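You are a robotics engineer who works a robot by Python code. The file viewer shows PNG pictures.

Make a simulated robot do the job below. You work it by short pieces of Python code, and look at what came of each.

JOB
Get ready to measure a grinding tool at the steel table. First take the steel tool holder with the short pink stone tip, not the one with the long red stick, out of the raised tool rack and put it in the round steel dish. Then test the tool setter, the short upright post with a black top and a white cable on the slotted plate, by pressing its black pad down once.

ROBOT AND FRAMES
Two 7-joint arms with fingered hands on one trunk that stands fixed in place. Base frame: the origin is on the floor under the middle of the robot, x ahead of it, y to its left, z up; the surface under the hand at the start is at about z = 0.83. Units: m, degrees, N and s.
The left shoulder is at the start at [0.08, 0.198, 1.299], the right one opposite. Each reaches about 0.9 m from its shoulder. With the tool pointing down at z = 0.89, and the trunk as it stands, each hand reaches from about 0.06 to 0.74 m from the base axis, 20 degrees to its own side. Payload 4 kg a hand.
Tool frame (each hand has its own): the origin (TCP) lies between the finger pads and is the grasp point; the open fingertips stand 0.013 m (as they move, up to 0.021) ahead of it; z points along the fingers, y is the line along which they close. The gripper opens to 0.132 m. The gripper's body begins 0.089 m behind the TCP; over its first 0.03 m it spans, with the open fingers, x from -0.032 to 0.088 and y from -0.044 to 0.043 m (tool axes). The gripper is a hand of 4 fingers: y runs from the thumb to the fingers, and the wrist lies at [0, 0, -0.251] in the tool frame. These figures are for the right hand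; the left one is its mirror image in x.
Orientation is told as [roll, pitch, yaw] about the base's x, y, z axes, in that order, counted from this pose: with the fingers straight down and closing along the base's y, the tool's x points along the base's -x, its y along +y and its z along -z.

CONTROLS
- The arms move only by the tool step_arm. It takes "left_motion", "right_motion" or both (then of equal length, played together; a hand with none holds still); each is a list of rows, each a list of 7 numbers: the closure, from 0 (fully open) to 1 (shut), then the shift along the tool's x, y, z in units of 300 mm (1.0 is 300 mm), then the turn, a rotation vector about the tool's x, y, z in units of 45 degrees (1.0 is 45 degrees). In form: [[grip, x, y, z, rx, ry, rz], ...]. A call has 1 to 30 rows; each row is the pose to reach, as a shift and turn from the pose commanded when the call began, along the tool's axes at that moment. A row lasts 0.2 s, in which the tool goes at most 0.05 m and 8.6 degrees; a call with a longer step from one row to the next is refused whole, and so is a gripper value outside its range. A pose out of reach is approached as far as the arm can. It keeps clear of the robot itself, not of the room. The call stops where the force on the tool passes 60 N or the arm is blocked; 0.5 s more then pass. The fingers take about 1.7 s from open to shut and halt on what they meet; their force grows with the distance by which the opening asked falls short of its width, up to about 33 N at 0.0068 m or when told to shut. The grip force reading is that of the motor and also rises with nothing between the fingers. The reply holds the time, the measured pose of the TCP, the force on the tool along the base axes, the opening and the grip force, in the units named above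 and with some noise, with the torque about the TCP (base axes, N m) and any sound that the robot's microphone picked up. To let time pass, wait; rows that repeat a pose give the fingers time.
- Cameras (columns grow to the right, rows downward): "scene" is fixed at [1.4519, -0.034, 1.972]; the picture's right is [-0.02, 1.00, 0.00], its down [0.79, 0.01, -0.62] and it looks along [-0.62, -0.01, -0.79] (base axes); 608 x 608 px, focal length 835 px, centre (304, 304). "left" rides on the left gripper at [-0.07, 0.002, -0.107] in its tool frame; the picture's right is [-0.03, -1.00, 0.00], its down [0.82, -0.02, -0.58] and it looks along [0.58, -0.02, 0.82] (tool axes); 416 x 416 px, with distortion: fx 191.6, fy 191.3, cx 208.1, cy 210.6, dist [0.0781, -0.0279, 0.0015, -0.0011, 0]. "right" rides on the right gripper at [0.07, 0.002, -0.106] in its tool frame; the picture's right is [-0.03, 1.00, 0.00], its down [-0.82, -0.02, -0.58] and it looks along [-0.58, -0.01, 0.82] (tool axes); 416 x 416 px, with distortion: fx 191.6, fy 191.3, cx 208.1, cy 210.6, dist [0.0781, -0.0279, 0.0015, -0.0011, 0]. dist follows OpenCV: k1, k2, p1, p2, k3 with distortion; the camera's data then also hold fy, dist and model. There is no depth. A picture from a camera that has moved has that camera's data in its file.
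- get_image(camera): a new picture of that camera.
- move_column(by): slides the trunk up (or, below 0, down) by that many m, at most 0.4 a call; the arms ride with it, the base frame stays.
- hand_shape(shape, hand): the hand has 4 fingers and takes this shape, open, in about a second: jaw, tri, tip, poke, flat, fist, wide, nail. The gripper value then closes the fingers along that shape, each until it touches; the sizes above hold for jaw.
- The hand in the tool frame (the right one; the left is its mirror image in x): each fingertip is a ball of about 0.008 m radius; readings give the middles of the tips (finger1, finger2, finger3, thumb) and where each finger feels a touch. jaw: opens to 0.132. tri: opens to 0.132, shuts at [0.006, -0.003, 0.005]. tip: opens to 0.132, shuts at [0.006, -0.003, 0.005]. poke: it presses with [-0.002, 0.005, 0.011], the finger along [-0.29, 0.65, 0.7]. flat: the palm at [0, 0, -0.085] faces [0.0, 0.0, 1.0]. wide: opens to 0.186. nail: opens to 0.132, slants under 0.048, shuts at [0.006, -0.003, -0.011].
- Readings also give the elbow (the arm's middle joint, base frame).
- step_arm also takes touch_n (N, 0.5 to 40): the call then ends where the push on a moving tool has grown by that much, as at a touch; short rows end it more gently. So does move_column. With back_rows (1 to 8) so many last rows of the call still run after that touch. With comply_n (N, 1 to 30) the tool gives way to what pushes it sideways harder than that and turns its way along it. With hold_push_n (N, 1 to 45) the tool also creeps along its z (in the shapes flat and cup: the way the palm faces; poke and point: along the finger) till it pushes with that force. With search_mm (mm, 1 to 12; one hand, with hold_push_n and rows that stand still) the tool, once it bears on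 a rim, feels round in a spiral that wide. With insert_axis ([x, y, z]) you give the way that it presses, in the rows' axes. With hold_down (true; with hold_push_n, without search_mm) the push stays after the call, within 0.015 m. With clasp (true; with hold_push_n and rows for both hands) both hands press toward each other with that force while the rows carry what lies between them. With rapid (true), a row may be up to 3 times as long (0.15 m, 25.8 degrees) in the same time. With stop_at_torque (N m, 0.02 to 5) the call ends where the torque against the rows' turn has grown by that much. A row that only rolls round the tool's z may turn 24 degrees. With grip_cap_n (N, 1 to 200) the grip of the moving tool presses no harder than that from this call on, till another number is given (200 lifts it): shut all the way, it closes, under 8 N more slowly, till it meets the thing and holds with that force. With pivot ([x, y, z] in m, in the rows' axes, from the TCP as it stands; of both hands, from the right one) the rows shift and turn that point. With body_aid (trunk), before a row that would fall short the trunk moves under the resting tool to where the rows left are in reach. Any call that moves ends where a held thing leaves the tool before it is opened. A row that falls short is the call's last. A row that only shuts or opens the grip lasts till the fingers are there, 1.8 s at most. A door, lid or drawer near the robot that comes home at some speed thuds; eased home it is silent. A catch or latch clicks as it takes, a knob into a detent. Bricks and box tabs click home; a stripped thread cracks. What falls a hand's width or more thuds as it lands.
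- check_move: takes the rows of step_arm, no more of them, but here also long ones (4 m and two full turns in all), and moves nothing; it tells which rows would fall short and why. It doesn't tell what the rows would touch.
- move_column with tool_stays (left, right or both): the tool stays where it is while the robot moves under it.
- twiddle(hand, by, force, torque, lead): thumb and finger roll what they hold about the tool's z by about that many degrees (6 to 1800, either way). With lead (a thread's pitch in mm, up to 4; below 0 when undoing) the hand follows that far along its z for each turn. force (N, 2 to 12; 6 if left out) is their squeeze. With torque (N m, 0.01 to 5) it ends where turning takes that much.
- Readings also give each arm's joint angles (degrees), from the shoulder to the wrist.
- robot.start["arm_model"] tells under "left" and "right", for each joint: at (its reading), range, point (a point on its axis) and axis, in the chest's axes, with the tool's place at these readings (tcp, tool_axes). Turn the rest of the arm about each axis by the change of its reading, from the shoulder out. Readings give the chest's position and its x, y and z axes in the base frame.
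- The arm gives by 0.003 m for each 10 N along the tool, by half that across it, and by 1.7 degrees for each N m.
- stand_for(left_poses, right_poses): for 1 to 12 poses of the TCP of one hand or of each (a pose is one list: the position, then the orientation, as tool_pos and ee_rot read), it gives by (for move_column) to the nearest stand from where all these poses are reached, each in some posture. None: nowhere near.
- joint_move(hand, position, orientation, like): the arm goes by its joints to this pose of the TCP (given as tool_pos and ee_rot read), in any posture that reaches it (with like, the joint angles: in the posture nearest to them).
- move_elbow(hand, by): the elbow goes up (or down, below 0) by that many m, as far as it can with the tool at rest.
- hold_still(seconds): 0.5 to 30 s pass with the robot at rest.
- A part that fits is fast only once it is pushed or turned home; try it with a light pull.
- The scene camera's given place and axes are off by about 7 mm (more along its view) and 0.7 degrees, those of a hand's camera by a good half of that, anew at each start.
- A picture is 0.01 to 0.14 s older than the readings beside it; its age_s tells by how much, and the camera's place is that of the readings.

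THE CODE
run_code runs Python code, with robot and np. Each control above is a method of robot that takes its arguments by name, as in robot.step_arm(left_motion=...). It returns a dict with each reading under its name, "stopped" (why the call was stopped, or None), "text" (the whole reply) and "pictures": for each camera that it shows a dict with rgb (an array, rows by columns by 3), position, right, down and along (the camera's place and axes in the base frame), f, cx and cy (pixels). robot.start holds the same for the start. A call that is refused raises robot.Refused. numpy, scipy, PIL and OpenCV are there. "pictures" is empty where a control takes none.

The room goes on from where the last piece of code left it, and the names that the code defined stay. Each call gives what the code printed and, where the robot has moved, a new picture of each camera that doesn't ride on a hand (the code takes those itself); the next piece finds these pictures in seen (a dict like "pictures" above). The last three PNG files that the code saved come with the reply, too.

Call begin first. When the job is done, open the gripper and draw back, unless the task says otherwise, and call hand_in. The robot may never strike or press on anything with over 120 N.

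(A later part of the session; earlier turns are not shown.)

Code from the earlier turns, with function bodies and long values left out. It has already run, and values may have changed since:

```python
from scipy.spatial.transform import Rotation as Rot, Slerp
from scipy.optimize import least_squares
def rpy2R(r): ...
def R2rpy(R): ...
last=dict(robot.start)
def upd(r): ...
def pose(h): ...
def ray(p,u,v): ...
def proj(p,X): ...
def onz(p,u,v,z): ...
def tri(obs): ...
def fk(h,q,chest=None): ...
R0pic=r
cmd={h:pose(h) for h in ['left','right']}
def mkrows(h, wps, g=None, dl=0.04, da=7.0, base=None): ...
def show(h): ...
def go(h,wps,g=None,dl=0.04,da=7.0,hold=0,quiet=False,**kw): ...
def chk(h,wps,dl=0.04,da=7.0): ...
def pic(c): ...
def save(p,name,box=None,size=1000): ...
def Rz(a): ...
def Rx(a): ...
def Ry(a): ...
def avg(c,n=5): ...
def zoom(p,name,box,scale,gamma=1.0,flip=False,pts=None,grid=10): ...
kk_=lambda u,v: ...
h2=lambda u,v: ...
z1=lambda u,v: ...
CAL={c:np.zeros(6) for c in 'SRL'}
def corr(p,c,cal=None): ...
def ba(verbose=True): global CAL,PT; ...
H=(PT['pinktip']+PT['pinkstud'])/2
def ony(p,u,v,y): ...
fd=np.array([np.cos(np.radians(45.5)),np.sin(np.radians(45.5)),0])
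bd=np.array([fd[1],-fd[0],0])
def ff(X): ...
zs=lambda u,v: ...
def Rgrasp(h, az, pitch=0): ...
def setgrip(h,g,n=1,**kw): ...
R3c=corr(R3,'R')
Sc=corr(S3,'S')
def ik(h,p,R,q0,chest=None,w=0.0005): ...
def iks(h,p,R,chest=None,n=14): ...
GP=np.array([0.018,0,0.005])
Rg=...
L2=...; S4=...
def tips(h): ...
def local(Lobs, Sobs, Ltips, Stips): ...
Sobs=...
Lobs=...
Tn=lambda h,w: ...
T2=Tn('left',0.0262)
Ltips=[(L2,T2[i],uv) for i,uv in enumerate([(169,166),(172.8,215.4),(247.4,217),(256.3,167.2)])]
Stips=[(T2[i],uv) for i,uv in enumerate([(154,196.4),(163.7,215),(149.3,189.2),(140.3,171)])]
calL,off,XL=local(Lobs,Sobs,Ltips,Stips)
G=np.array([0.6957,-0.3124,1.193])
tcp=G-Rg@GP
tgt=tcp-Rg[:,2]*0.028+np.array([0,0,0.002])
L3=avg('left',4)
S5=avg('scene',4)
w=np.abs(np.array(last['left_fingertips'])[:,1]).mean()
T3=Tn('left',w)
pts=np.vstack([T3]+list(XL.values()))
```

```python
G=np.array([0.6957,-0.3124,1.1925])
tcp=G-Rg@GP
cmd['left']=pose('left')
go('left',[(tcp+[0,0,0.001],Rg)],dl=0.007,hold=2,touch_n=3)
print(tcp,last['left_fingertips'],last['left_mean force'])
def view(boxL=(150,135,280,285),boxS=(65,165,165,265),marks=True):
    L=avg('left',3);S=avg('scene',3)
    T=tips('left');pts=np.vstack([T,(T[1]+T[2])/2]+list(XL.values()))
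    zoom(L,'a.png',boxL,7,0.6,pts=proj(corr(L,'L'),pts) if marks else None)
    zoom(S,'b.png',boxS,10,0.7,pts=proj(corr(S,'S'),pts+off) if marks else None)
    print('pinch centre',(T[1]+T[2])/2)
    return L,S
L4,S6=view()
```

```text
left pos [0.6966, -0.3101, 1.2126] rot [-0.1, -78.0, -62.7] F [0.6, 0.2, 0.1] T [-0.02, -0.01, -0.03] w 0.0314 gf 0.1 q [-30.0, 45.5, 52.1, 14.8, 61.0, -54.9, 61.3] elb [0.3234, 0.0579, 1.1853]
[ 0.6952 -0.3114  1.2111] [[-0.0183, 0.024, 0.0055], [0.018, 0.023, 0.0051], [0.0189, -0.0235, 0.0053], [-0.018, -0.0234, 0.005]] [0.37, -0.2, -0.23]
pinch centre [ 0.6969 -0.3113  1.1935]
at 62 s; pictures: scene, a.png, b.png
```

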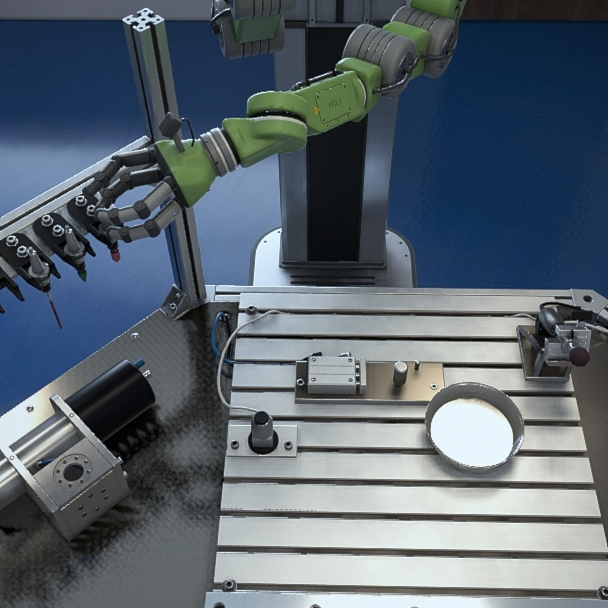

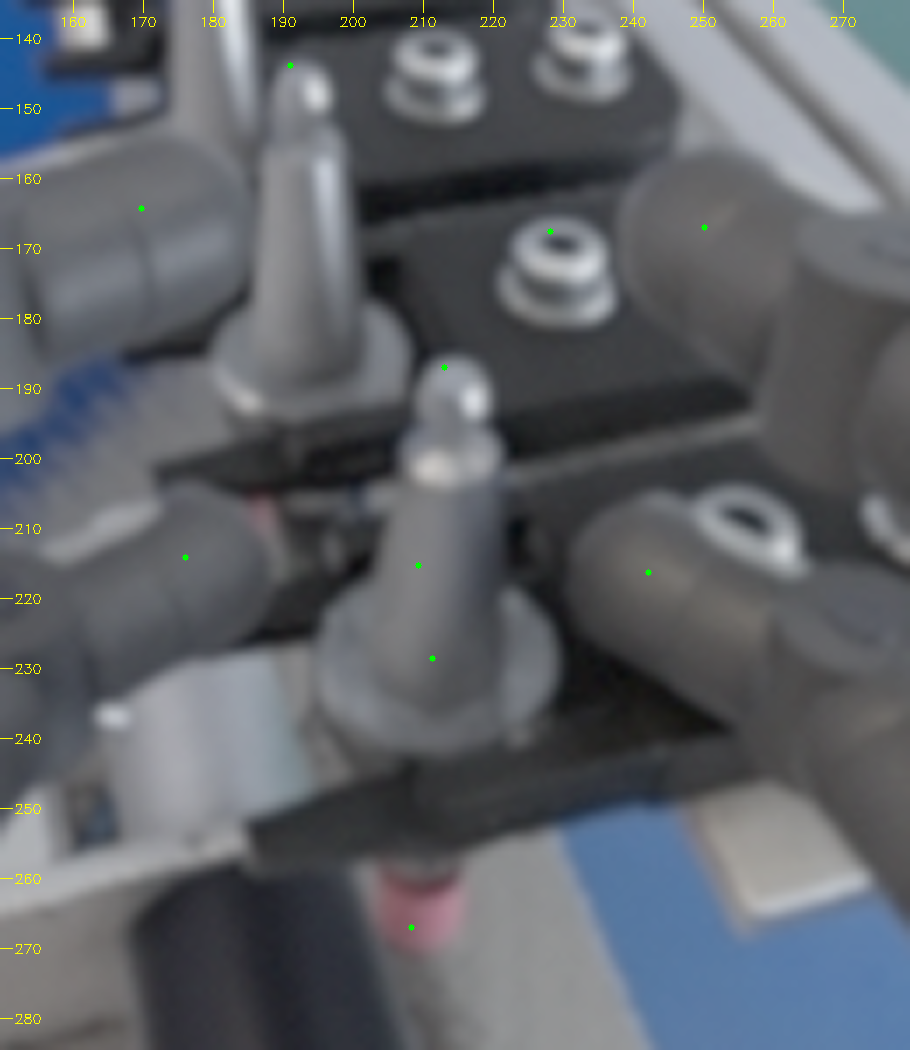

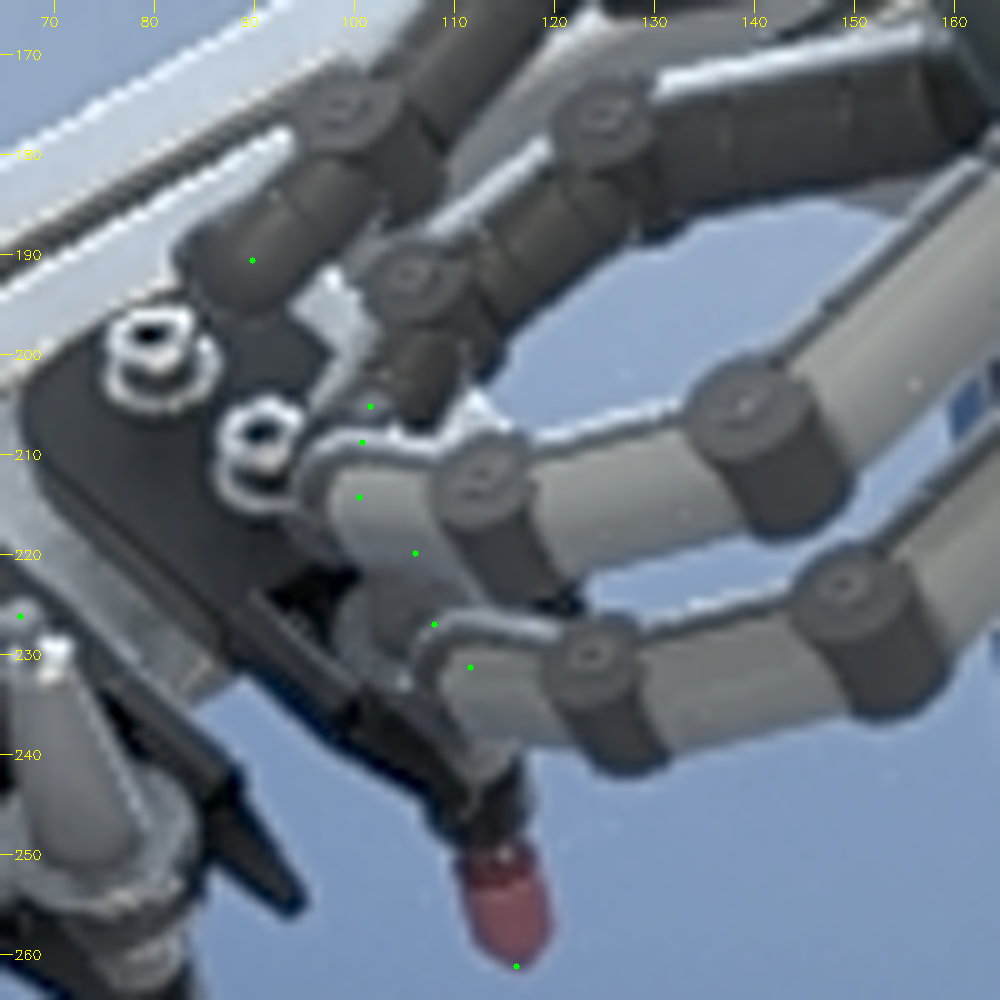

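```python
cmd['left']=pose('left')
p_,R_=cmd['left']
go('left',[(p_-R_[:,1]*0.002+np.array([0,0,-0.0018]),R_)],hold=2,touch_n=3)
for g in [0.86,0.91]:
    r=setgrip('left',g,2);show('left');print(last['left_fingertips'],last['left_mean force'])
print(r['text'])
L5,S7=view(marks=False)
```

```text
left pos [0.694, -0.3124, 1.212] rot [-0.1, -78.0, -62.7] F [0.4, 0.0, -0.2] T [0.02, -0.03, 0.01] w 0.0314 gf 0.0 q [-30.2, 45.1, 52.4, 15.0, 60.8, -54.8, 61.4] elb [0.3252, 0.0578, 1.1817]
left pos [0.6941, -0.3123, 1.2118] rot [-0.1, -78.0, -62.7] F [0.1, -0.7, -0.1] T [0.0, -0.02, -0.03] w 0.0187 gf 0.1 q [-30.2, 45.1, 52.4, 15.0, 60.8, -54.8, 61.4] elb [0.3252, 0.0578, 1.1817]
[[-0.0182, 0.0163, 0.0041], [0.0177, 0.019, 0.0066], [0.0184, -0.0183, 0.006], [-0.0186, -0.017, 0.0047]] [0.08, -0.06, 0.33]
left pos [0.6943, -0.3119, 1.2131] rot [-0.1, -78.0, -62.8] F [-0.7, 0.2, 0.4] T [0.01, 0.01, 0.01] w 0.0102 gf 0.1 q [-30.1, 45.1, 52.5, 15.0, 60.8, -54.9, 61.5] elb [0.3216, 0.0561, 1.1821]
[[-0.0177, 0.0112, 0.0044], [0.0181, 0.0133, 0.0055], [0.018, -0.0145, 0.0052], [-0.0177, -0.0118, 0.005]] [0.06, 0.01, 0.1]
time_s: 65.2
left_tool_pos: [0.6943, -0.3119, 1.2131]
left_ee_rot: [-0.1, -78.0, -62.8]
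left_wrist_force: [-0.7, 0.2, 0.4]
left_mean force: [0.06, 0.01, 0.1]
left_torque: [0.01, 0.01, 0.01]
left_gripper_width: 0.0102
left_grip_force: 0.1
left_shape: tip
left_fingertips: [[-0.0177, 0.0112, 0.0044], [0.0181, 0.0133, 0.0055], [0.018, -0.0145, 0.0052], [-0.0177, -0.0118, 0.005]]
left_joint angles: [-30.1, 45.1, 52.5, 15.0, 60.8, -54.9, 61.5]
left_elbow: [0.3216, 0.0561, 1.1821]
right_tool_pos: [0.6563, -0.1053, 1.6887]
right_ee_rot: [178.4, -74.7, -178.5]
right_wrist_force: [-0.1, -0.3, 0.5]
right_mean force: [0.1, -0.02, 0.0]
right_torque: [-0.04, -0.06, -0.03]
right_gripper_width: 0.1319
right_grip_force: 0.0
right_shape: jaw
right_fingertips: [[0.0183, 0.0738, 0.0049], [-0.0184, 0.0743, 0.0049], [-0.0185, -0.0738, 0.0045], [0.0183, -0.0735, 0.0051]]
right_joint angles: [-15.9, 71.9, 57.8, 42.9, 140.6, 79.8, 69.9]
right_elbow: [0.3351, -0.1248, 1.3269]
left joints allow a turn about the tool's z of: [240.0, -110.0]
trunk travel left (down, up): [-0.656, 0.184]
chest position: [0.0022, 0.0009, 1.2428]
chest axes: [[1.0, 0.0001, -0.003], [-0.0001, 1.0, 0.0004], [0.003, -0.0004, 1.0]]
pinch centre [ 0.6944 -0.3135  1.1943]
at 65 s; pictures: scene, a.png, b.png
```

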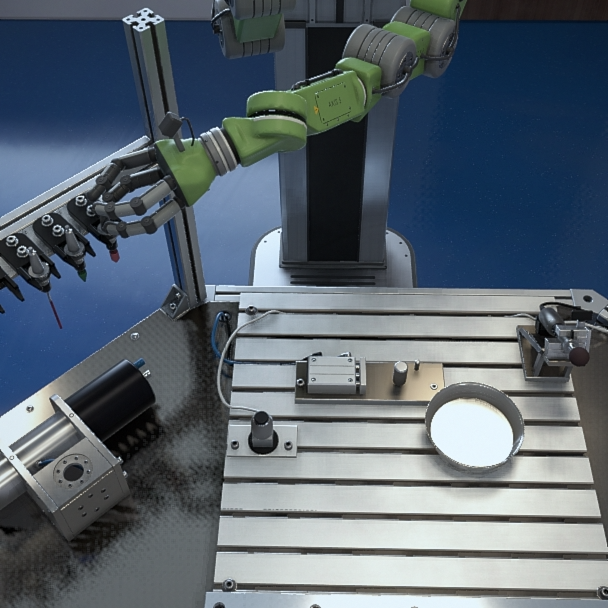

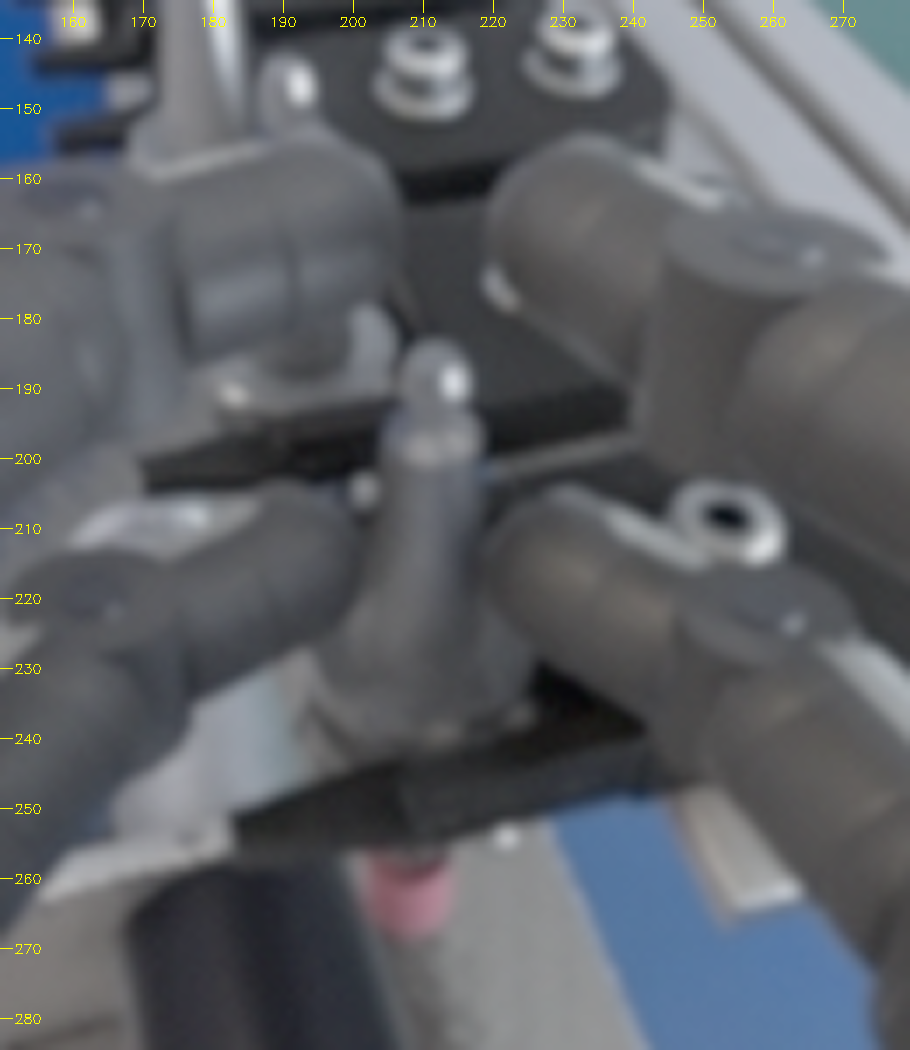

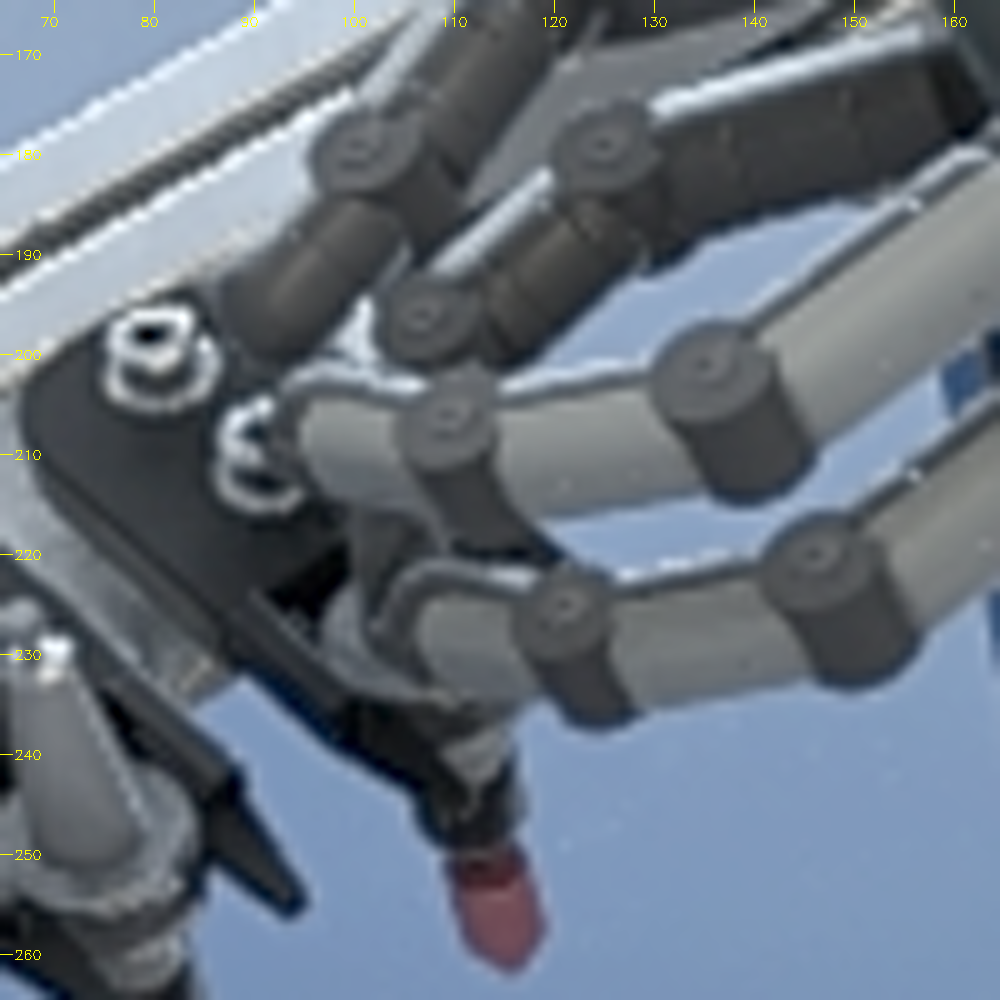

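```python
r=setgrip('left',1.0,3);show('left');print(last['left_fingertips'],last['left_mean force'])
print([l for l in r['text'].split('\n') if not l.startswith('right')])
L6,S8=view(marks=False)
```

```text
left pos [0.6953, -0.3115, 1.2121] rot [-0.1, -78.0, -62.7] F [0.4, 0.2, 0.5] T [-0.04, 0.0, -0.04] w 0.0016 gf 33.2 q [-30.2, 45.2, 52.4, 15.0, 60.8, -54.8, 61.4] elb [0.3219, 0.0554, 1.1851]
[[-0.0179, 0.0048, 0.0046], [0.018, 0.0108, 0.0047], [0.0176, -0.0111, 0.0057], [-0.0183, -0.0041, 0.0037]] [-0.53, 0.25, 0.19]
['time_s: 66.4', 'left_tool_pos: [0.6953, -0.3115, 1.2121]', 'left_ee_rot: [-0.1, -78.0, -62.7]', 'left_wrist_force: [0.4, 0.2, 0.5]', 'left_mean force: [-0.53, 0.25, 0.19]', 'left_torque: [-0.04, 0.0, -0.04]', 'left_gripper_width: 0.0016', 'left_grip_force: 33.2', 'left_shape: tip', 'left_fingertips: [[-0.0179, 0.0048, 0.0046], [0.018, 0.0108, 0.0047], [0.0176, -0.0111, 0.0057], [-0.0183, -0.0041, 0.0037]]', 'left_touch: [-, [0.0186, 0.0055, 0.0065], [0.0193, -0.0067, 0.0069], -]', 'left_joint angles: [-30.2, 45.2, 52.4, 15.0, 60.8, -54.8, 61.4]', 'left_elbow: [0.3219, 0.0554, 1.1851]', "left joints allow a turn about the tool's z of: [240.0, -110.0]", 'trunk travel left (down, up): [-0.656, 0.184]', 'chest position: [0.0025, 0.0006, 1.2427]', 'chest axes: [[1.0, 0.0, -0.0033], [0.0, 1.0, 0.0007], [0.0033, -0.0007, 1.0]]']
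pinch centre [ 0.6958 -0.3128  1.1936]
at 66 s; pictures: scene, a.png, b.png
```

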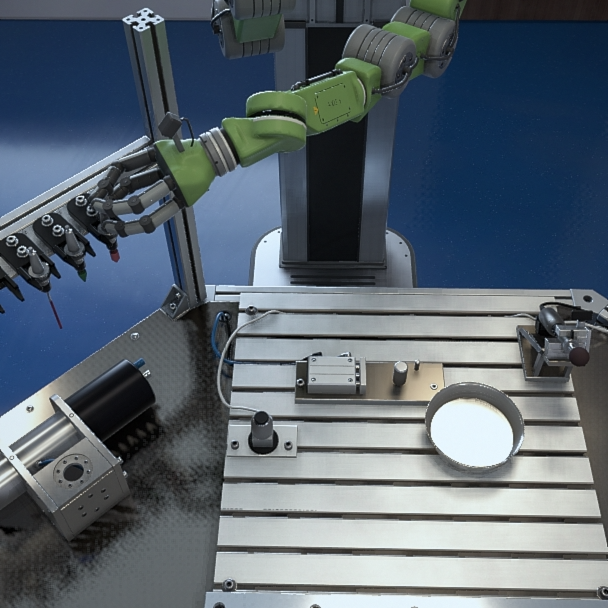

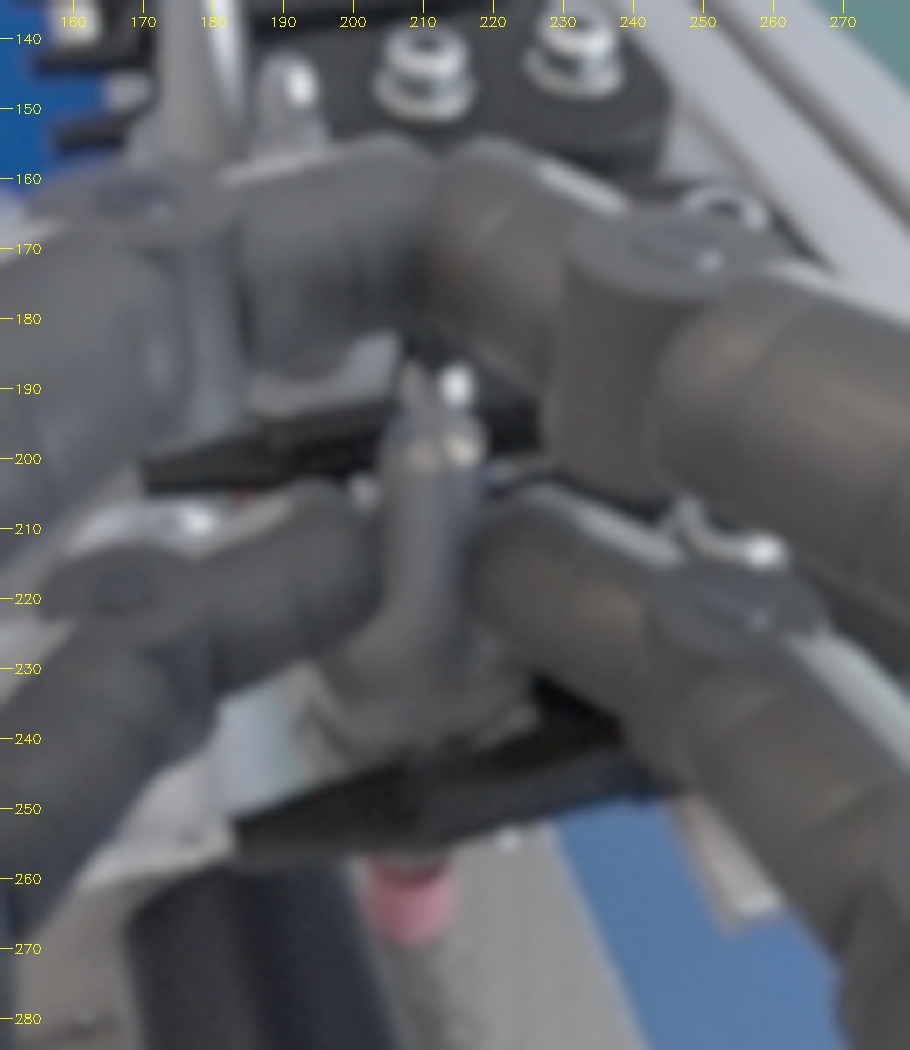

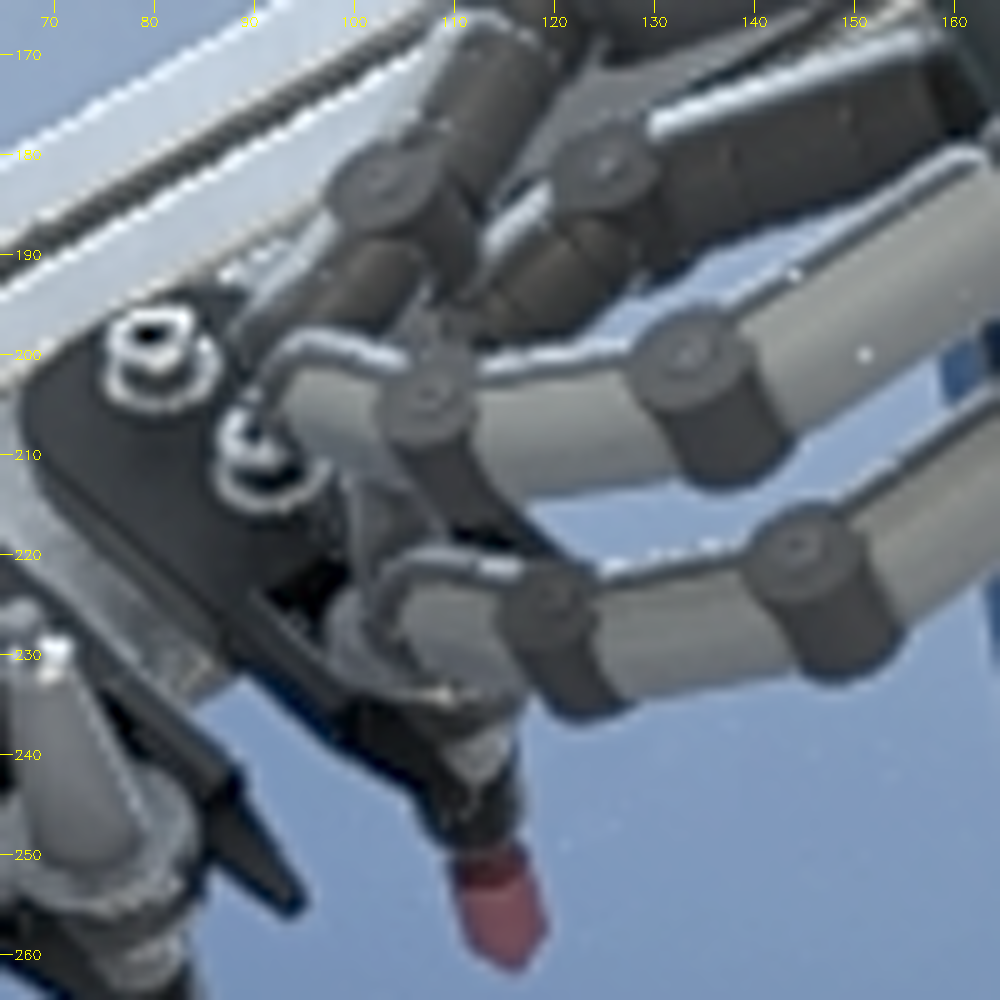

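```python
def rel(h,d,Rw=None,**kw):
    p_,R_=cmd[h]
    return go(h,[(p_+np.array(d),R_ if Rw is None else Rw@R_)],**kw)
def fr(r=None):
    F=np.array(last['left_mean force']);print('pos f,b,z',ff(tips('left')[1:3].mean(0)),'F f,b,z',round(F@fd,1),round(F@bd,1),F[2],'T',last['left_torque'],'touch',last.get('left_touch'),'gf',last['left_grip_force'],[ (k_,v) for k_,v in (r or {}).items() if 'sound' in k_])
cmd['left']=pose('left')
fr()
for i in range(4):
    r=rel('left',fd*0.002,dl=0.001,hold=3,quiet=True,touch_n=8);fr(r)
    if r['stopped'] or np.linalg.norm(last['left_mean force'])>8: break
L7,S9=view(marks=False)
```

```text
pos f,b,z [   4.3    2.3 1193.6] F f,b,z -0.2 -0.6 0.19 T [-0.04, 0.0, -0.04] touch [None, [0.0186, 0.0055, 0.0065], [0.0193, -0.0067, 0.0069], None] gf 33.2 []
pos f,b,z [   5.6    0.7 1193.3] F f,b,z -0.1 -0.2 0.41 T [0.0, 0.02, 0.02] touch [None, [0.0196, 0.0058, 0.0066], [0.0192, -0.0065, 0.0065], None] gf 33.0 []
pos f,b,z [   6.9    2.2 1193.8] F f,b,z -1.0 0.5 2.12 T [-0.03, 0.01, 0.0] touch [None, [0.019, 0.0061, 0.0066], [0.0191, -0.0067, 0.0058], None] gf 33.3 []
pos f,b,z [   7.9    3.2 1192.5] F f,b,z -1.2 -0.4 3.05 T [0.04, 0.02, 0.01] touch [None, [0.0192, 0.0064, 0.0059], [0.0186, -0.0075, 0.0059], None] gf 33.0 []
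pos f,b,z [   8.9    1.8 1192.8] F f,b,z -1.7 -0.0 3.03 T [-0.03, 0.03, -0.05] touch [None, [0.019, 0.0061, 0.0056], [0.019, -0.0067, 0.0063], None] gf 33.2 []
pinch centre [ 0.6987 -0.3092  1.1928]
at 71 s; pictures: scene, a.png, b.png
```

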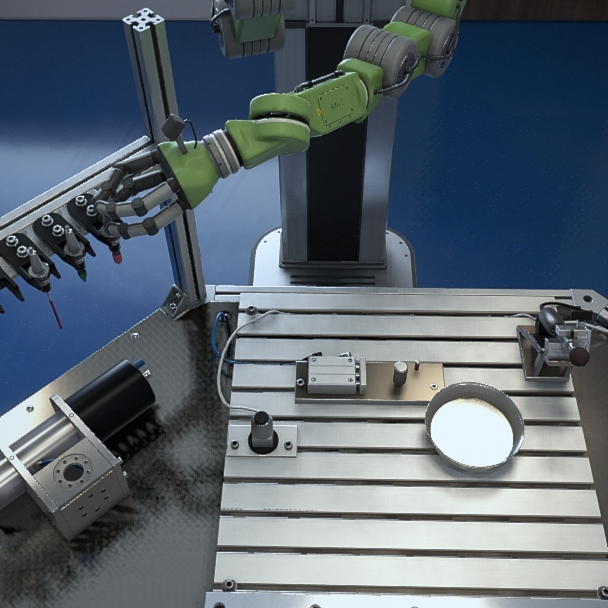

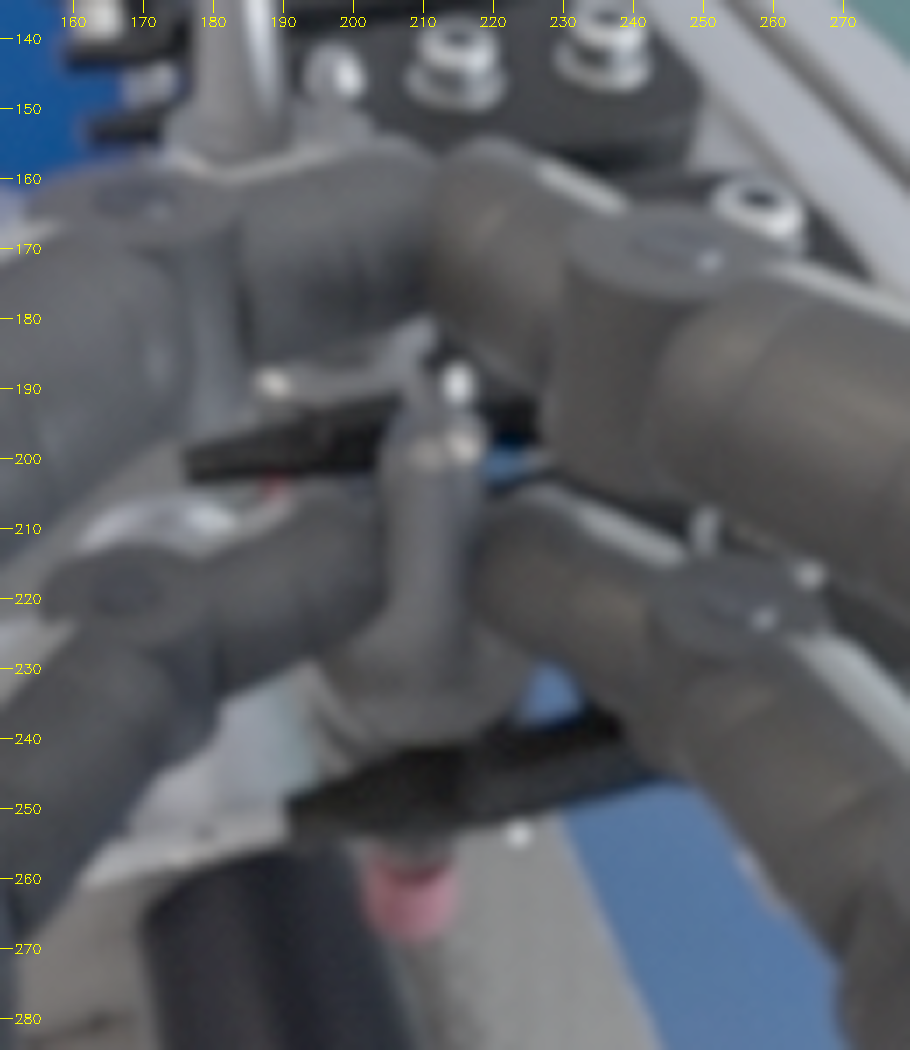

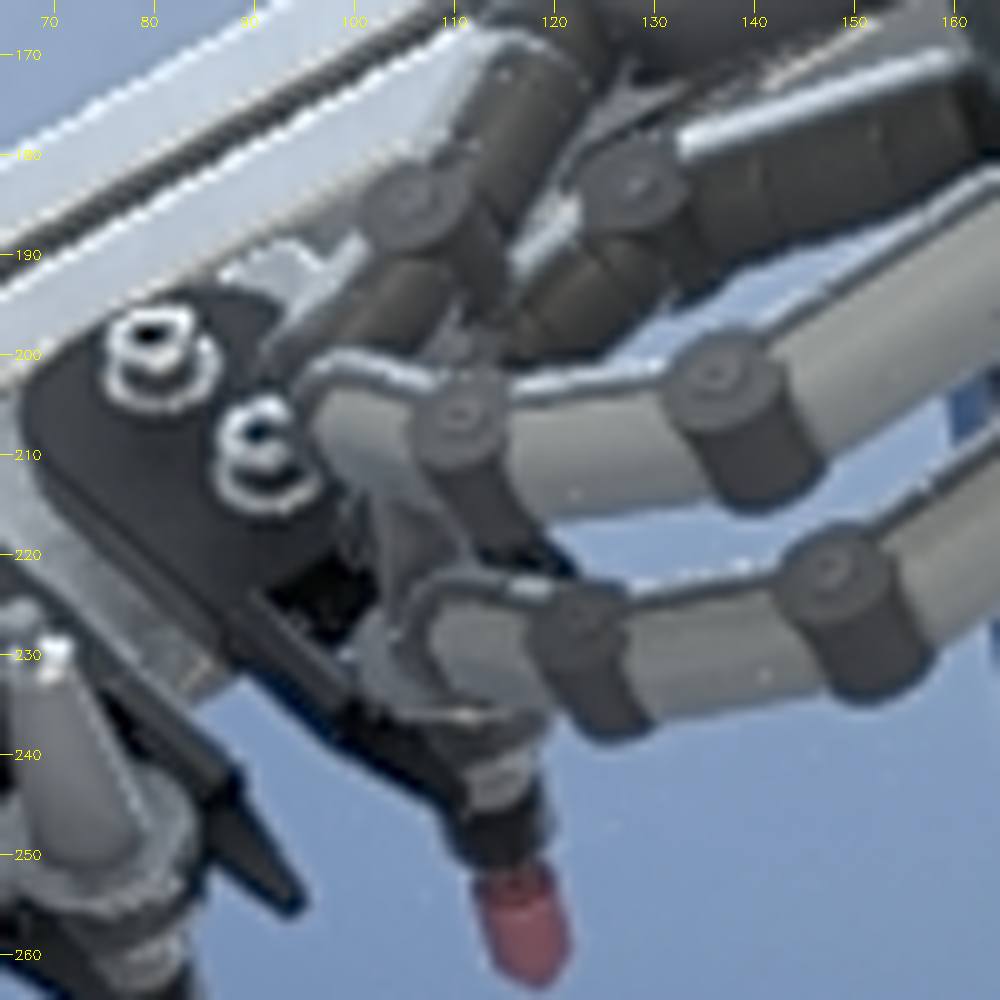

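```python
for i in range(12):
    F=np.array(last['left_mean force'])
    dz=np.clip((F[2]+0.3)*0.00025,-0.001,0.001); db=np.clip((F@bd)*0.0002,-0.001,0.001)
    r=rel('left',fd*0.004+np.array([0,0,dz])+bd*db,dl=0.002,hold=3,quiet=True,touch_n=8);fr(r)
    if r['stopped'] or np.linalg.norm(last['left_mean force'])>8: break
L8,S10=view(marks=False,boxS=(70,170,200,300))
```

```text
pos f,b,z [  14.6    3.8 1193.1] F f,b,z -0.6 0.0 1.3 T [0.01, 0.01, -0.01] touch [None, [0.0193, 0.0059, 0.0053], [0.0191, -0.0068, 0.0066], None] gf 33.5 []
pos f,b,z [  18.3    2.  1194.7] F f,b,z -0.2 -0.1 -0.74 T [0.03, 0.02, 0.01] touch [None, [0.0187, 0.0062, 0.0058], [0.0189, -0.0066, 0.0071], None] gf 33.2 []
pos f,b,z [  22.7    2.8 1195.5] F f,b,z -0.1 0.1 -0.54 T [-0.02, -0.02, 0.02] touch [None, [0.0182, 0.0063, 0.0071], [0.0189, -0.0082, 0.0076], None] gf 32.3 []
pos f,b,z [  26.8    1.5 1195.3] F f,b,z -0.0 0.1 -0.28 T [-0.04, 0.0, 0.0] touch [None, [0.0185, 0.0062, 0.0073], [0.0179, -0.0075, 0.0073], None] gf 32.9 []
pos f,b,z [  30.2    1.3 1194.4] F f,b,z 0.1 -0.1 -0.55 T [0.01, 0.02, -0.01] touch [None, [0.0191, 0.0063, 0.0075], [0.0199, -0.0066, 0.0065], None] gf 33.1 []
pos f,b,z [  36.1    0.8 1194.9] F f,b,z -0.2 -0.0 -0.5 T [0.0, 0.01, 0.01] touch [None, [0.0191, 0.0061, 0.0073], [0.0188, -0.0068, 0.0075], None] gf 32.7 []
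pos f,b,z [  40.6    2.8 1194. ] F f,b,z 0.2 0.5 -0.97 T [0.01, 0.0, 0.03] touch [None, [0.0196, 0.0054, 0.007], [0.0197, -0.0068, 0.0071], None] gf 32.8 []
pos f,b,z [  44.     1.1 1193.4] F f,b,z -0.1 -0.4 -0.41 T [0.01, -0.02, 0.0] touch [None, [0.0187, 0.0055, 0.0073], [0.019, -0.0074, 0.0073], None] gf 33.2 []
pos f,b,z [  46.1    2.7 1193.6] F f,b,z 0.1 0.0 -0.81 T [0.03, -0.01, -0.02] touch [None, [0.0185, 0.0058, 0.0073], [0.0192, -0.0071, 0.0071], None] gf 32.6 []
pos f,b,z [  52.3    3.2 1193.5] F f,b,z -0.1 -0.2 -0.28 T [-0.01, 0.01, -0.02] touch [None, [0.0182, 0.0063, 0.0073], [0.0193, -0.0075, 0.0072], None] gf 32.8 []
pos f,b,z [  55.3    2.  1193.9] F f,b,z -0.1 -0.1 -0.47 T [-0.01, 0.01, 0.01] touch [None, [0.0192, 0.0059, 0.0073], [0.0203, -0.007, 0.007], None] gf 33.2 []
pos f,b,z [  58.1    1.  1194.1] F f,b,z 0.2 0.2 -0.47 T [0.03, -0.01, 0.0] touch [None, [0.0187, 0.0059, 0.0068], [0.0195, -0.0071, 0.0074], None] gf 32.9 []
pinch centre [ 0.7326 -0.2735  1.1941]
at 88 s; pictures: scene, a.png, b.png
```

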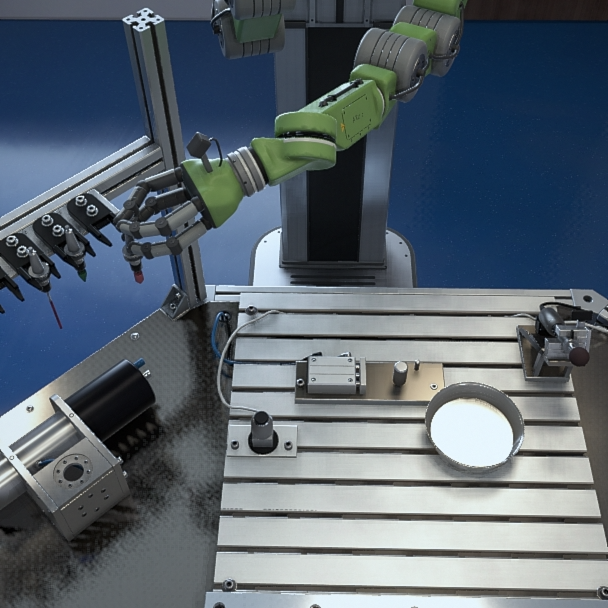

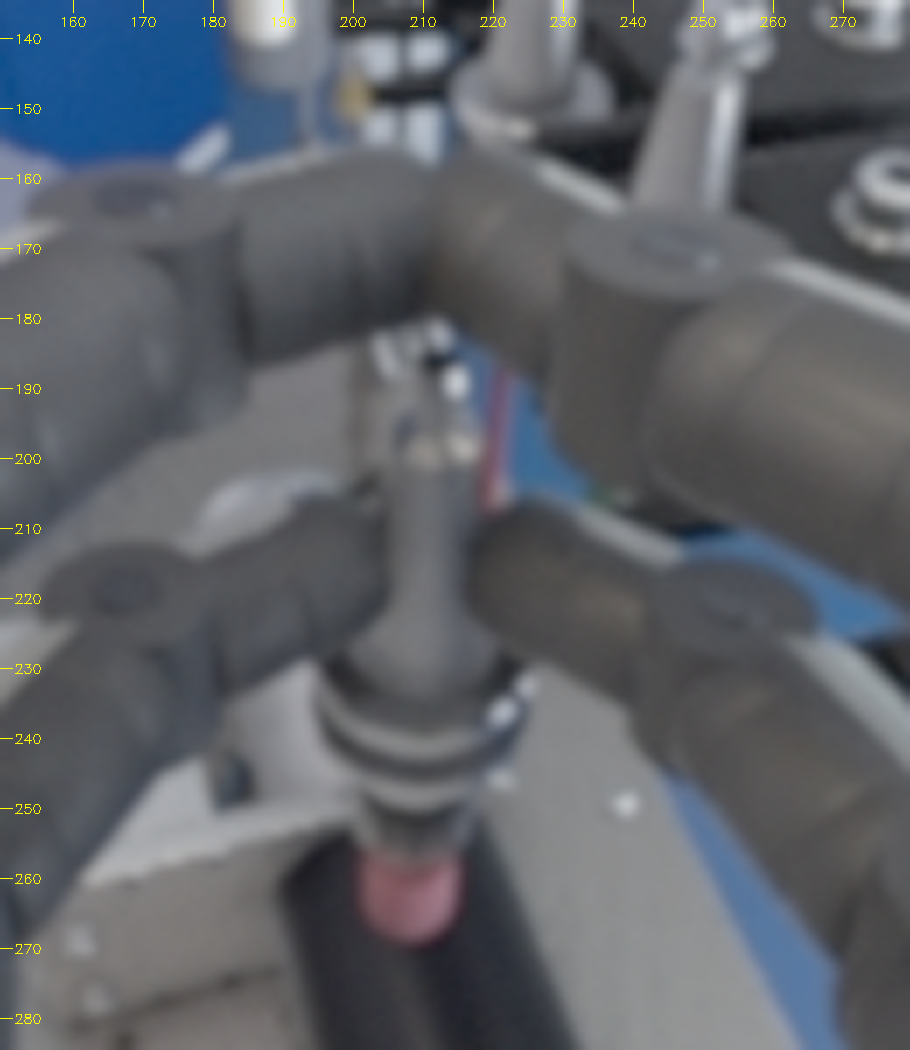

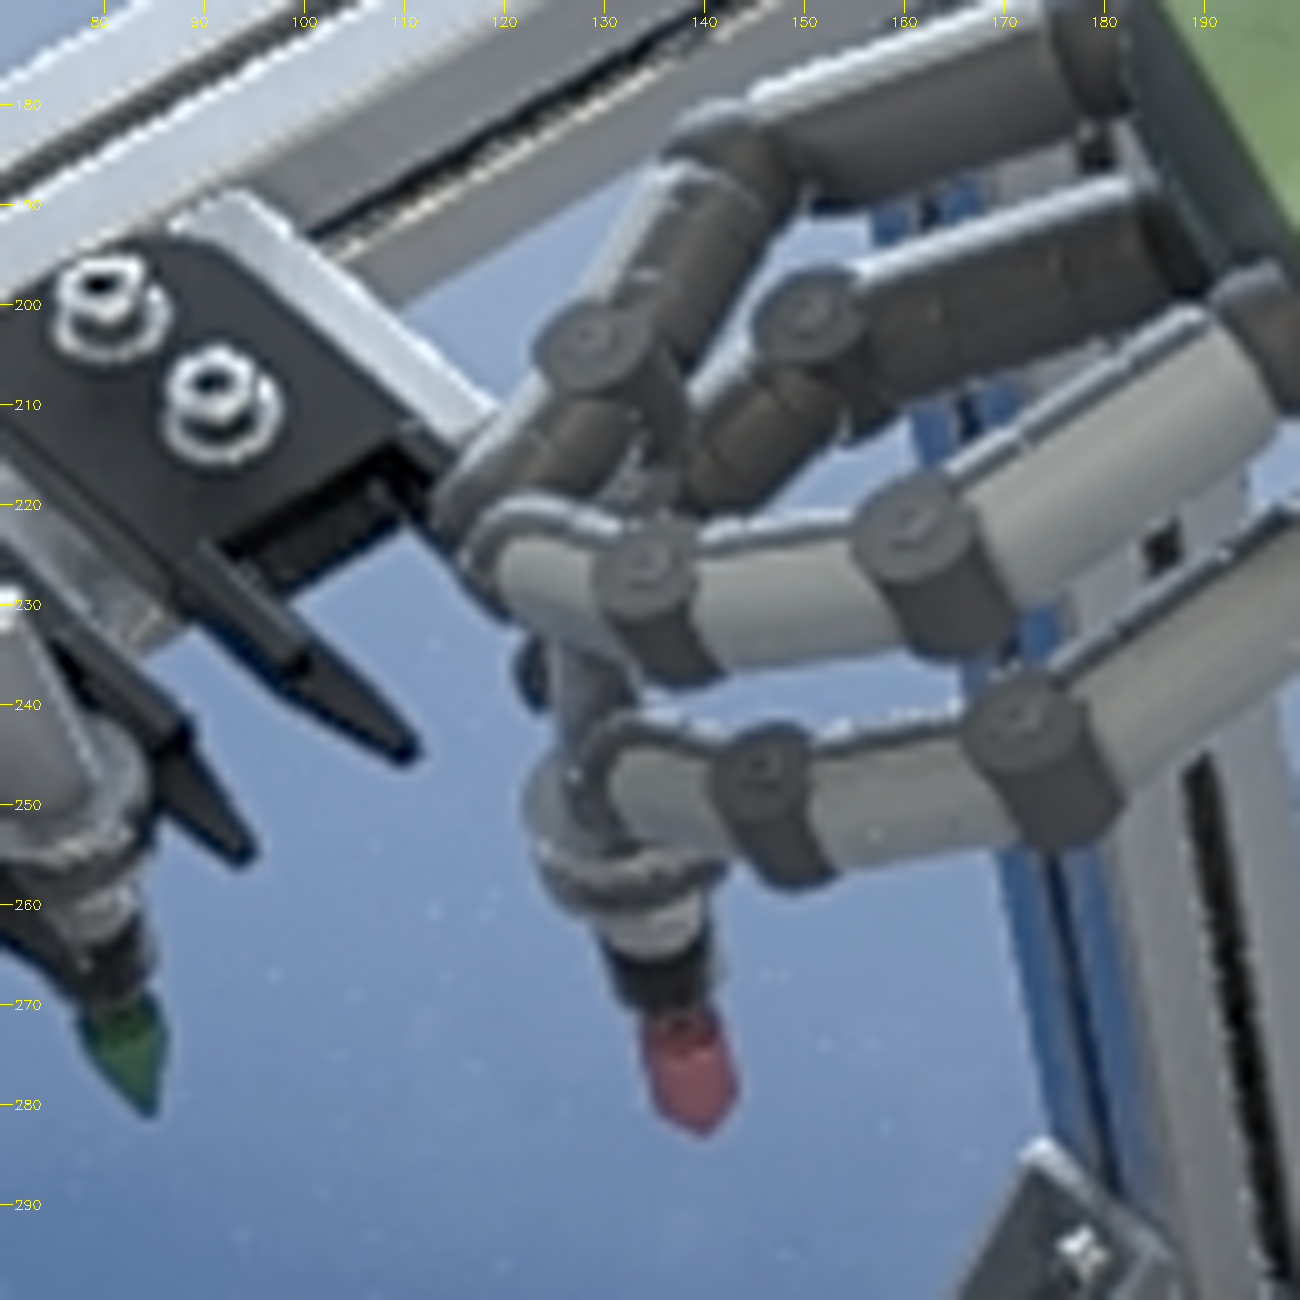

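```python
zd=lambda u,v:(410+(u+.5)/9-.5,370+(v+.5)/9-.5)
rim=[zd(*x) for x in [(530,110),(139,470),(1026,520),(640,878),(262,190),(165,315),(235,700),(430,840),(920,770),(985,385),(875,233)]]
flo=[zd(*x) for x in [(188,520),(510,255),(930,610),(300,320),(800,355)]]
def circ(pts,z,p=None):
    P=np.array([onz(p or Sc,u,v,z)[:2] for u,v in pts])
    s=least_squares(lambda x:np.linalg.norm(P-x[:2],axis=1)-x[2],[*P.mean(0),0.07]);return s.x,np.abs(s.fun).max()
for z in [0.82,0.83]: print('floor',z,circ(flo,z))
for z in [0.845,0.855,0.865]: print('rim',z,circ(rim,z))
# table height from slot-plate corner
print('plate corner',tri([(Sc,240.3,293.5),(R3c,*kk_(333,286))]))
print('fixture plate corner',tri([(Sc,442.5,363.5),(R3c,*kk_(850,321)),(corr(R0pic,'R'),*h2(1503-832,243))]))
print('setter plate corner',tri([(Sc,297,425),(R3c,*kk_(577,526)),(corr(R0pic,'R'),*h2(1237-832,367))]))
def Rplace(tilt,side,azr=0,roll=0):
    # hand tilted outward by tilt about its x; stone (tool x) toward side*y
    z=np.array([np.sin(np.radians(tilt)),0,-np.cos(np.radians(tilt))]);x=np.array([0,side,0.])
    return Rz(azr)@Rx(roll)@np.stack([x,np.cross(z,x),z],1)
for side in [1,-1]:
  for tilt in [15,20,25,30,35]:
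    R=Rplace(tilt,side);P=np.array([0.80,0.205-side*0.025,0.848])-R@GP
    r=robot.stand_for(left_poses=[list(map(float,np.r_[P,R2rpy(R)]))])
    print(side,tilt,r['text'],[q.round() for q in iks('left',P,R,chest=[0.003,0,1.09],n=8)])
```

```text
floor 0.82 (array([0.785 , 0.2093, 0.0643]), np.float64(0.0004060066338872209))
floor 0.83 (array([0.7908, 0.2072, 0.0638]), np.float64(0.0004024868336426346))
rim 0.845 (array([0.7821, 0.2092, 0.076 ]), np.float64(0.0009042605550362709))
rim 0.855 (array([0.788 , 0.207 , 0.0754]), np.float64(0.0008962475661629943))
rim 0.865 (array([0.7939, 0.2049, 0.0747]), np.float64(0.0008882345773526673))
plate corner (array([ 0.5147, -0.1737,  0.827 ]), array([0.0004, 0.0004]))
fixture plate corner (array([0.6697, 0.1696, 0.8421]), array([0.0008, 0.001 , 0.0004]))
setter plate corner (array([ 0.7853, -0.0644,  0.8354]), array([0.0008, 0.0016, 0.0022]))
1 15 by: None []
1 20 by: None [array([ -3.,  75.,  18.,   2.,  26., -90.,  30.]), array([ -3.,  72.,   5.,  28., 146., 104., 150.])]
1 25 by: -0.2 [array([ -3.,  60.,  37.,   2.,  25., -89.,  29.]), array([ -3.,  61.,  14.,  37., 145., 105., 150.])]
1 30 by: -0.1 [array([ -3.,  50.,  49.,   2.,  23., -85.,  28.]), array([ -3.,  52.,  19.,  44., 146., 104., 151.])]
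1 35 by: -0.2 [array([ -3.,  41.,  59.,   2.,  20., -79.,  26.]), array([ -3.,  46.,  23.,  50., 147., 100., 152.])]
-1 15 by: None []
-1 20 by: None [array([  5.,  72.,  13.,  16., 152.,  98., -35.])]
-1 25 by: None [array([  5.,  58.,  27.,  21., 152.,  98., -35.])]
-1 30 by: -0.1 [array([  5.,  49.,  34.,  28., 153.,  97., -34.])]
-1 35 by: -0.2 [array([  5.,  41.,  38.,  34., 155.,  94., -33.])]
at 88 s; pictures: scene
```

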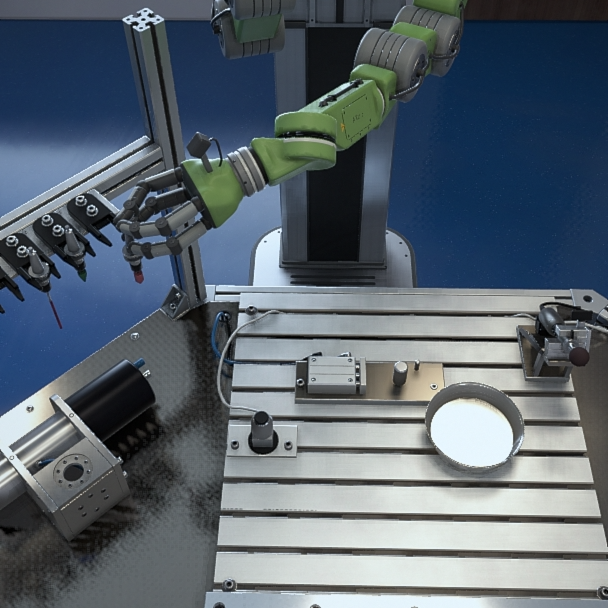

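```python
p_,R_=pose('left');Sc10=corr(S10,'S')
def ontool(u,v,xt):
    o,d=ray(Sc10,u,v);o=R_.T@(o-off-p_);d=R_.T@d
    return o+d*(xt-o[0])/d[0]
print('upper front distal',ontool(134.5,226.3,-0.028),'mid',ontool(161.2,222.2,-0.029))
print('lower front distal',ontool(145.9,246,0.008),'mid',ontool(171.5,241.2,0.007))
print('upper back distal',ontool(128.7,203.7,-0.028),'lower back mid',ontool(150.4,201.2,0.007))
tipX=tri([(Sc10,139.8,283),])[0] if False else None
o,d=ray(Sc10,139.8,282.8);o2,d2=ray(corr(L8,'L'),208.2,266.5)
A=np.stack([d,-d2],1);t=np.linalg.lstsq(A,o2-(o-off),rcond=None)[0];tipX=(o-off+d*t[0]+o2+d2*t[1])/2
tipT=R_.T@(tipX-p_);pinchT=np.array([0.0185,0,0.0068]);aT=tipT-pinchT;print('tip in tool',tipT,np.linalg.norm(aT),aT/np.linalg.norm(aT))
DC=np.array([0.790,0.207,0.830])
def dishdist(P):
    r=np.linalg.norm(P[:,:2]-DC[:2],axis=1);z=P[:,2]-DC[2]
    a=np.array([0.064,0]);b=np.array([0.075,0.029]);q=np.stack([r,z],1)
    t=np.clip((q-a)@(b-a)/((b-a)@(b-a)),0,1)
    return np.minimum(np.linalg.norm(q-a-t[:,None]*(b-a),axis=1),z)
def fingers(op):
    P=[];Rr=[]
    for x in (-0.018,0.018):
        w=(0.005 if x<0 else 0.011)+op
        for s in (1,-1):
            J=np.array([[x,s*w,0.005],[x,s*(w+0.016),-0.008],[x,s*(w*0.6+0.046),-0.034],[x,s*0.035,-0.09]])
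            rr=[0.0085,0.012,0.014,0.014]
            for i in range(3):
                for t in np.linspace(0,1,5): P.append(J[i]+(J[i+1]-J[i])*t);Rr.append(rr[i]+(rr[i+1]-rr[i])*t)
    return np.array(P),np.array(Rr)
FG=[fingers(0),fingers(0.008)]
def Rpl(psi,th,roll=0):
    # stone toward azimuth psi; hand pitched so that stone side dips by th; roll about the stone direction
    e=np.array([np.cos(np.radians(psi)),np.sin(np.radians(psi)),0]);dn=np.array([0,0,-1.])
    x=e*np.cos(np.radians(th))+dn*np.sin(np.radians(th));z=dn*np.cos(np.radians(th))-e*np.sin(np.radians(th))
    return Rot.from_rotvec(e*np.radians(roll)).as_matrix()@np.stack([x,np.cross(z,x),z],1),e
out=[]
for psi in range(0,360,15):
  for th in range(-30,41,5):
    for roll in range(-30,31,5):
        R,e=Rpl(psi,th,roll);P=DC-e*0.024+[0,0,0.016];T=P-R@pinchT
        wr=T-R[:,2]*0.251;reach=np.linalg.norm(wr[:2]-[0.079,0.197])
        if reach>0.628: continue
        c=min((dishdist(T+F@R.T)-r_).min() for F,r_ in FG)
        out.append((round(c*1000,1),psi,th,roll,round(reach,3)))
out.sort(reverse=True);print(out[:25])
print([o for o in out if abs(o[2]+5)<=5][:8])
```

```text
upper front distal [-0.028   0.0262 -0.0084] mid [-0.029   0.0412 -0.0393]
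lower front distal [ 0.008   0.03   -0.0085] mid [ 0.007   0.0433 -0.0394]
upper back distal [-0.028  -0.0128 -0.0144] lower back mid [ 0.007  -0.0351 -0.0394]
tip in tool [0.0987 0.0006 0.0248] 0.08215814394082642 [0.9757 0.0075 0.2188]
[(np.float64(9.3), 210, 35, 0, np.float64(0.618)), (np.float64(9.3), 195, 35, 0, np.float64(0.606)), (np.float64(9.3), 195, 30, 0, np.float64(0.625)), (np.float64(9.3), 180, 35, 0, np.float64(0.602)), (np.float64(9.3), 180, 30, 0, np.float64(0.622)), (np.float64(9.3), 165, 35, 0, np.float64(0.607)), (np.float64(9.3), 165, 30, 0, np.float64(0.626)), (np.float64(9.3), 150, 35, 0, np.float64(0.62)), (np.float64(9.2), 225, 40, 0, np.float64(0.626)), (np.float64(9.2), 210, 40, 0, np.float64(0.603)), (np.float64(9.2), 195, 40, 0, np.float64(0.588)), (np.float64(9.2), 180, 40, 0, np.float64(0.584)), (np.float64(9.2), 165, 40, 0, np.float64(0.589)), (np.float64(9.2), 150, 40, 0, np.float64(0.605)), (np.float64(7.6), 210, 30, 5, np.float64(0.624)), (np.float64(7.6), 195, 30, 5, np.float64(0.62)), (np.float64(7.6), 180, 30, 5, np.float64(0.623)), (np.float64(7.6), 180, 30, -5, np.float64(0.622)), (np.float64(7.6), 165, 30, -5, np.float64(0.62)), (np.float64(7.6), 150, 30, -5, np.float64(0.625)), (np.float64(7.5), 225, 35, 5, np.float64(0.623)), (np.float64(7.5), 210, 35, 5, np.float64(0.608)), (np.float64(7.5), 195, 35, 5, np.float64(0.601)), (np.float64(7.5), 195, 35, -5, np.float64(0.612)), (np.float64(7.5), 180, 35, 5, np.float64(0.603))]
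[(np.float64(-9.7), 345, -10, 0, np.float64(0.628)), (np.float64(-9.7), 15, -10, 0, np.float64(0.627)), (np.float64(-9.7), 0, -10, 0, np.float64(0.624)), (np.float64(-11.4), 345, -10, 5, np.float64(0.621)), (np.float64(-11.4), 330, -10, 5, np.float64(0.626)), (np.float64(-11.4), 30, -10, -5, np.float64(0.625)), (np.float64(-11.4), 15, -10, -5, np.float64(0.621)), (np.float64(-11.4), 0, -10, 5, np.float64(0.624))]
at 88 s; pictures: none, as the robot has not moved
```

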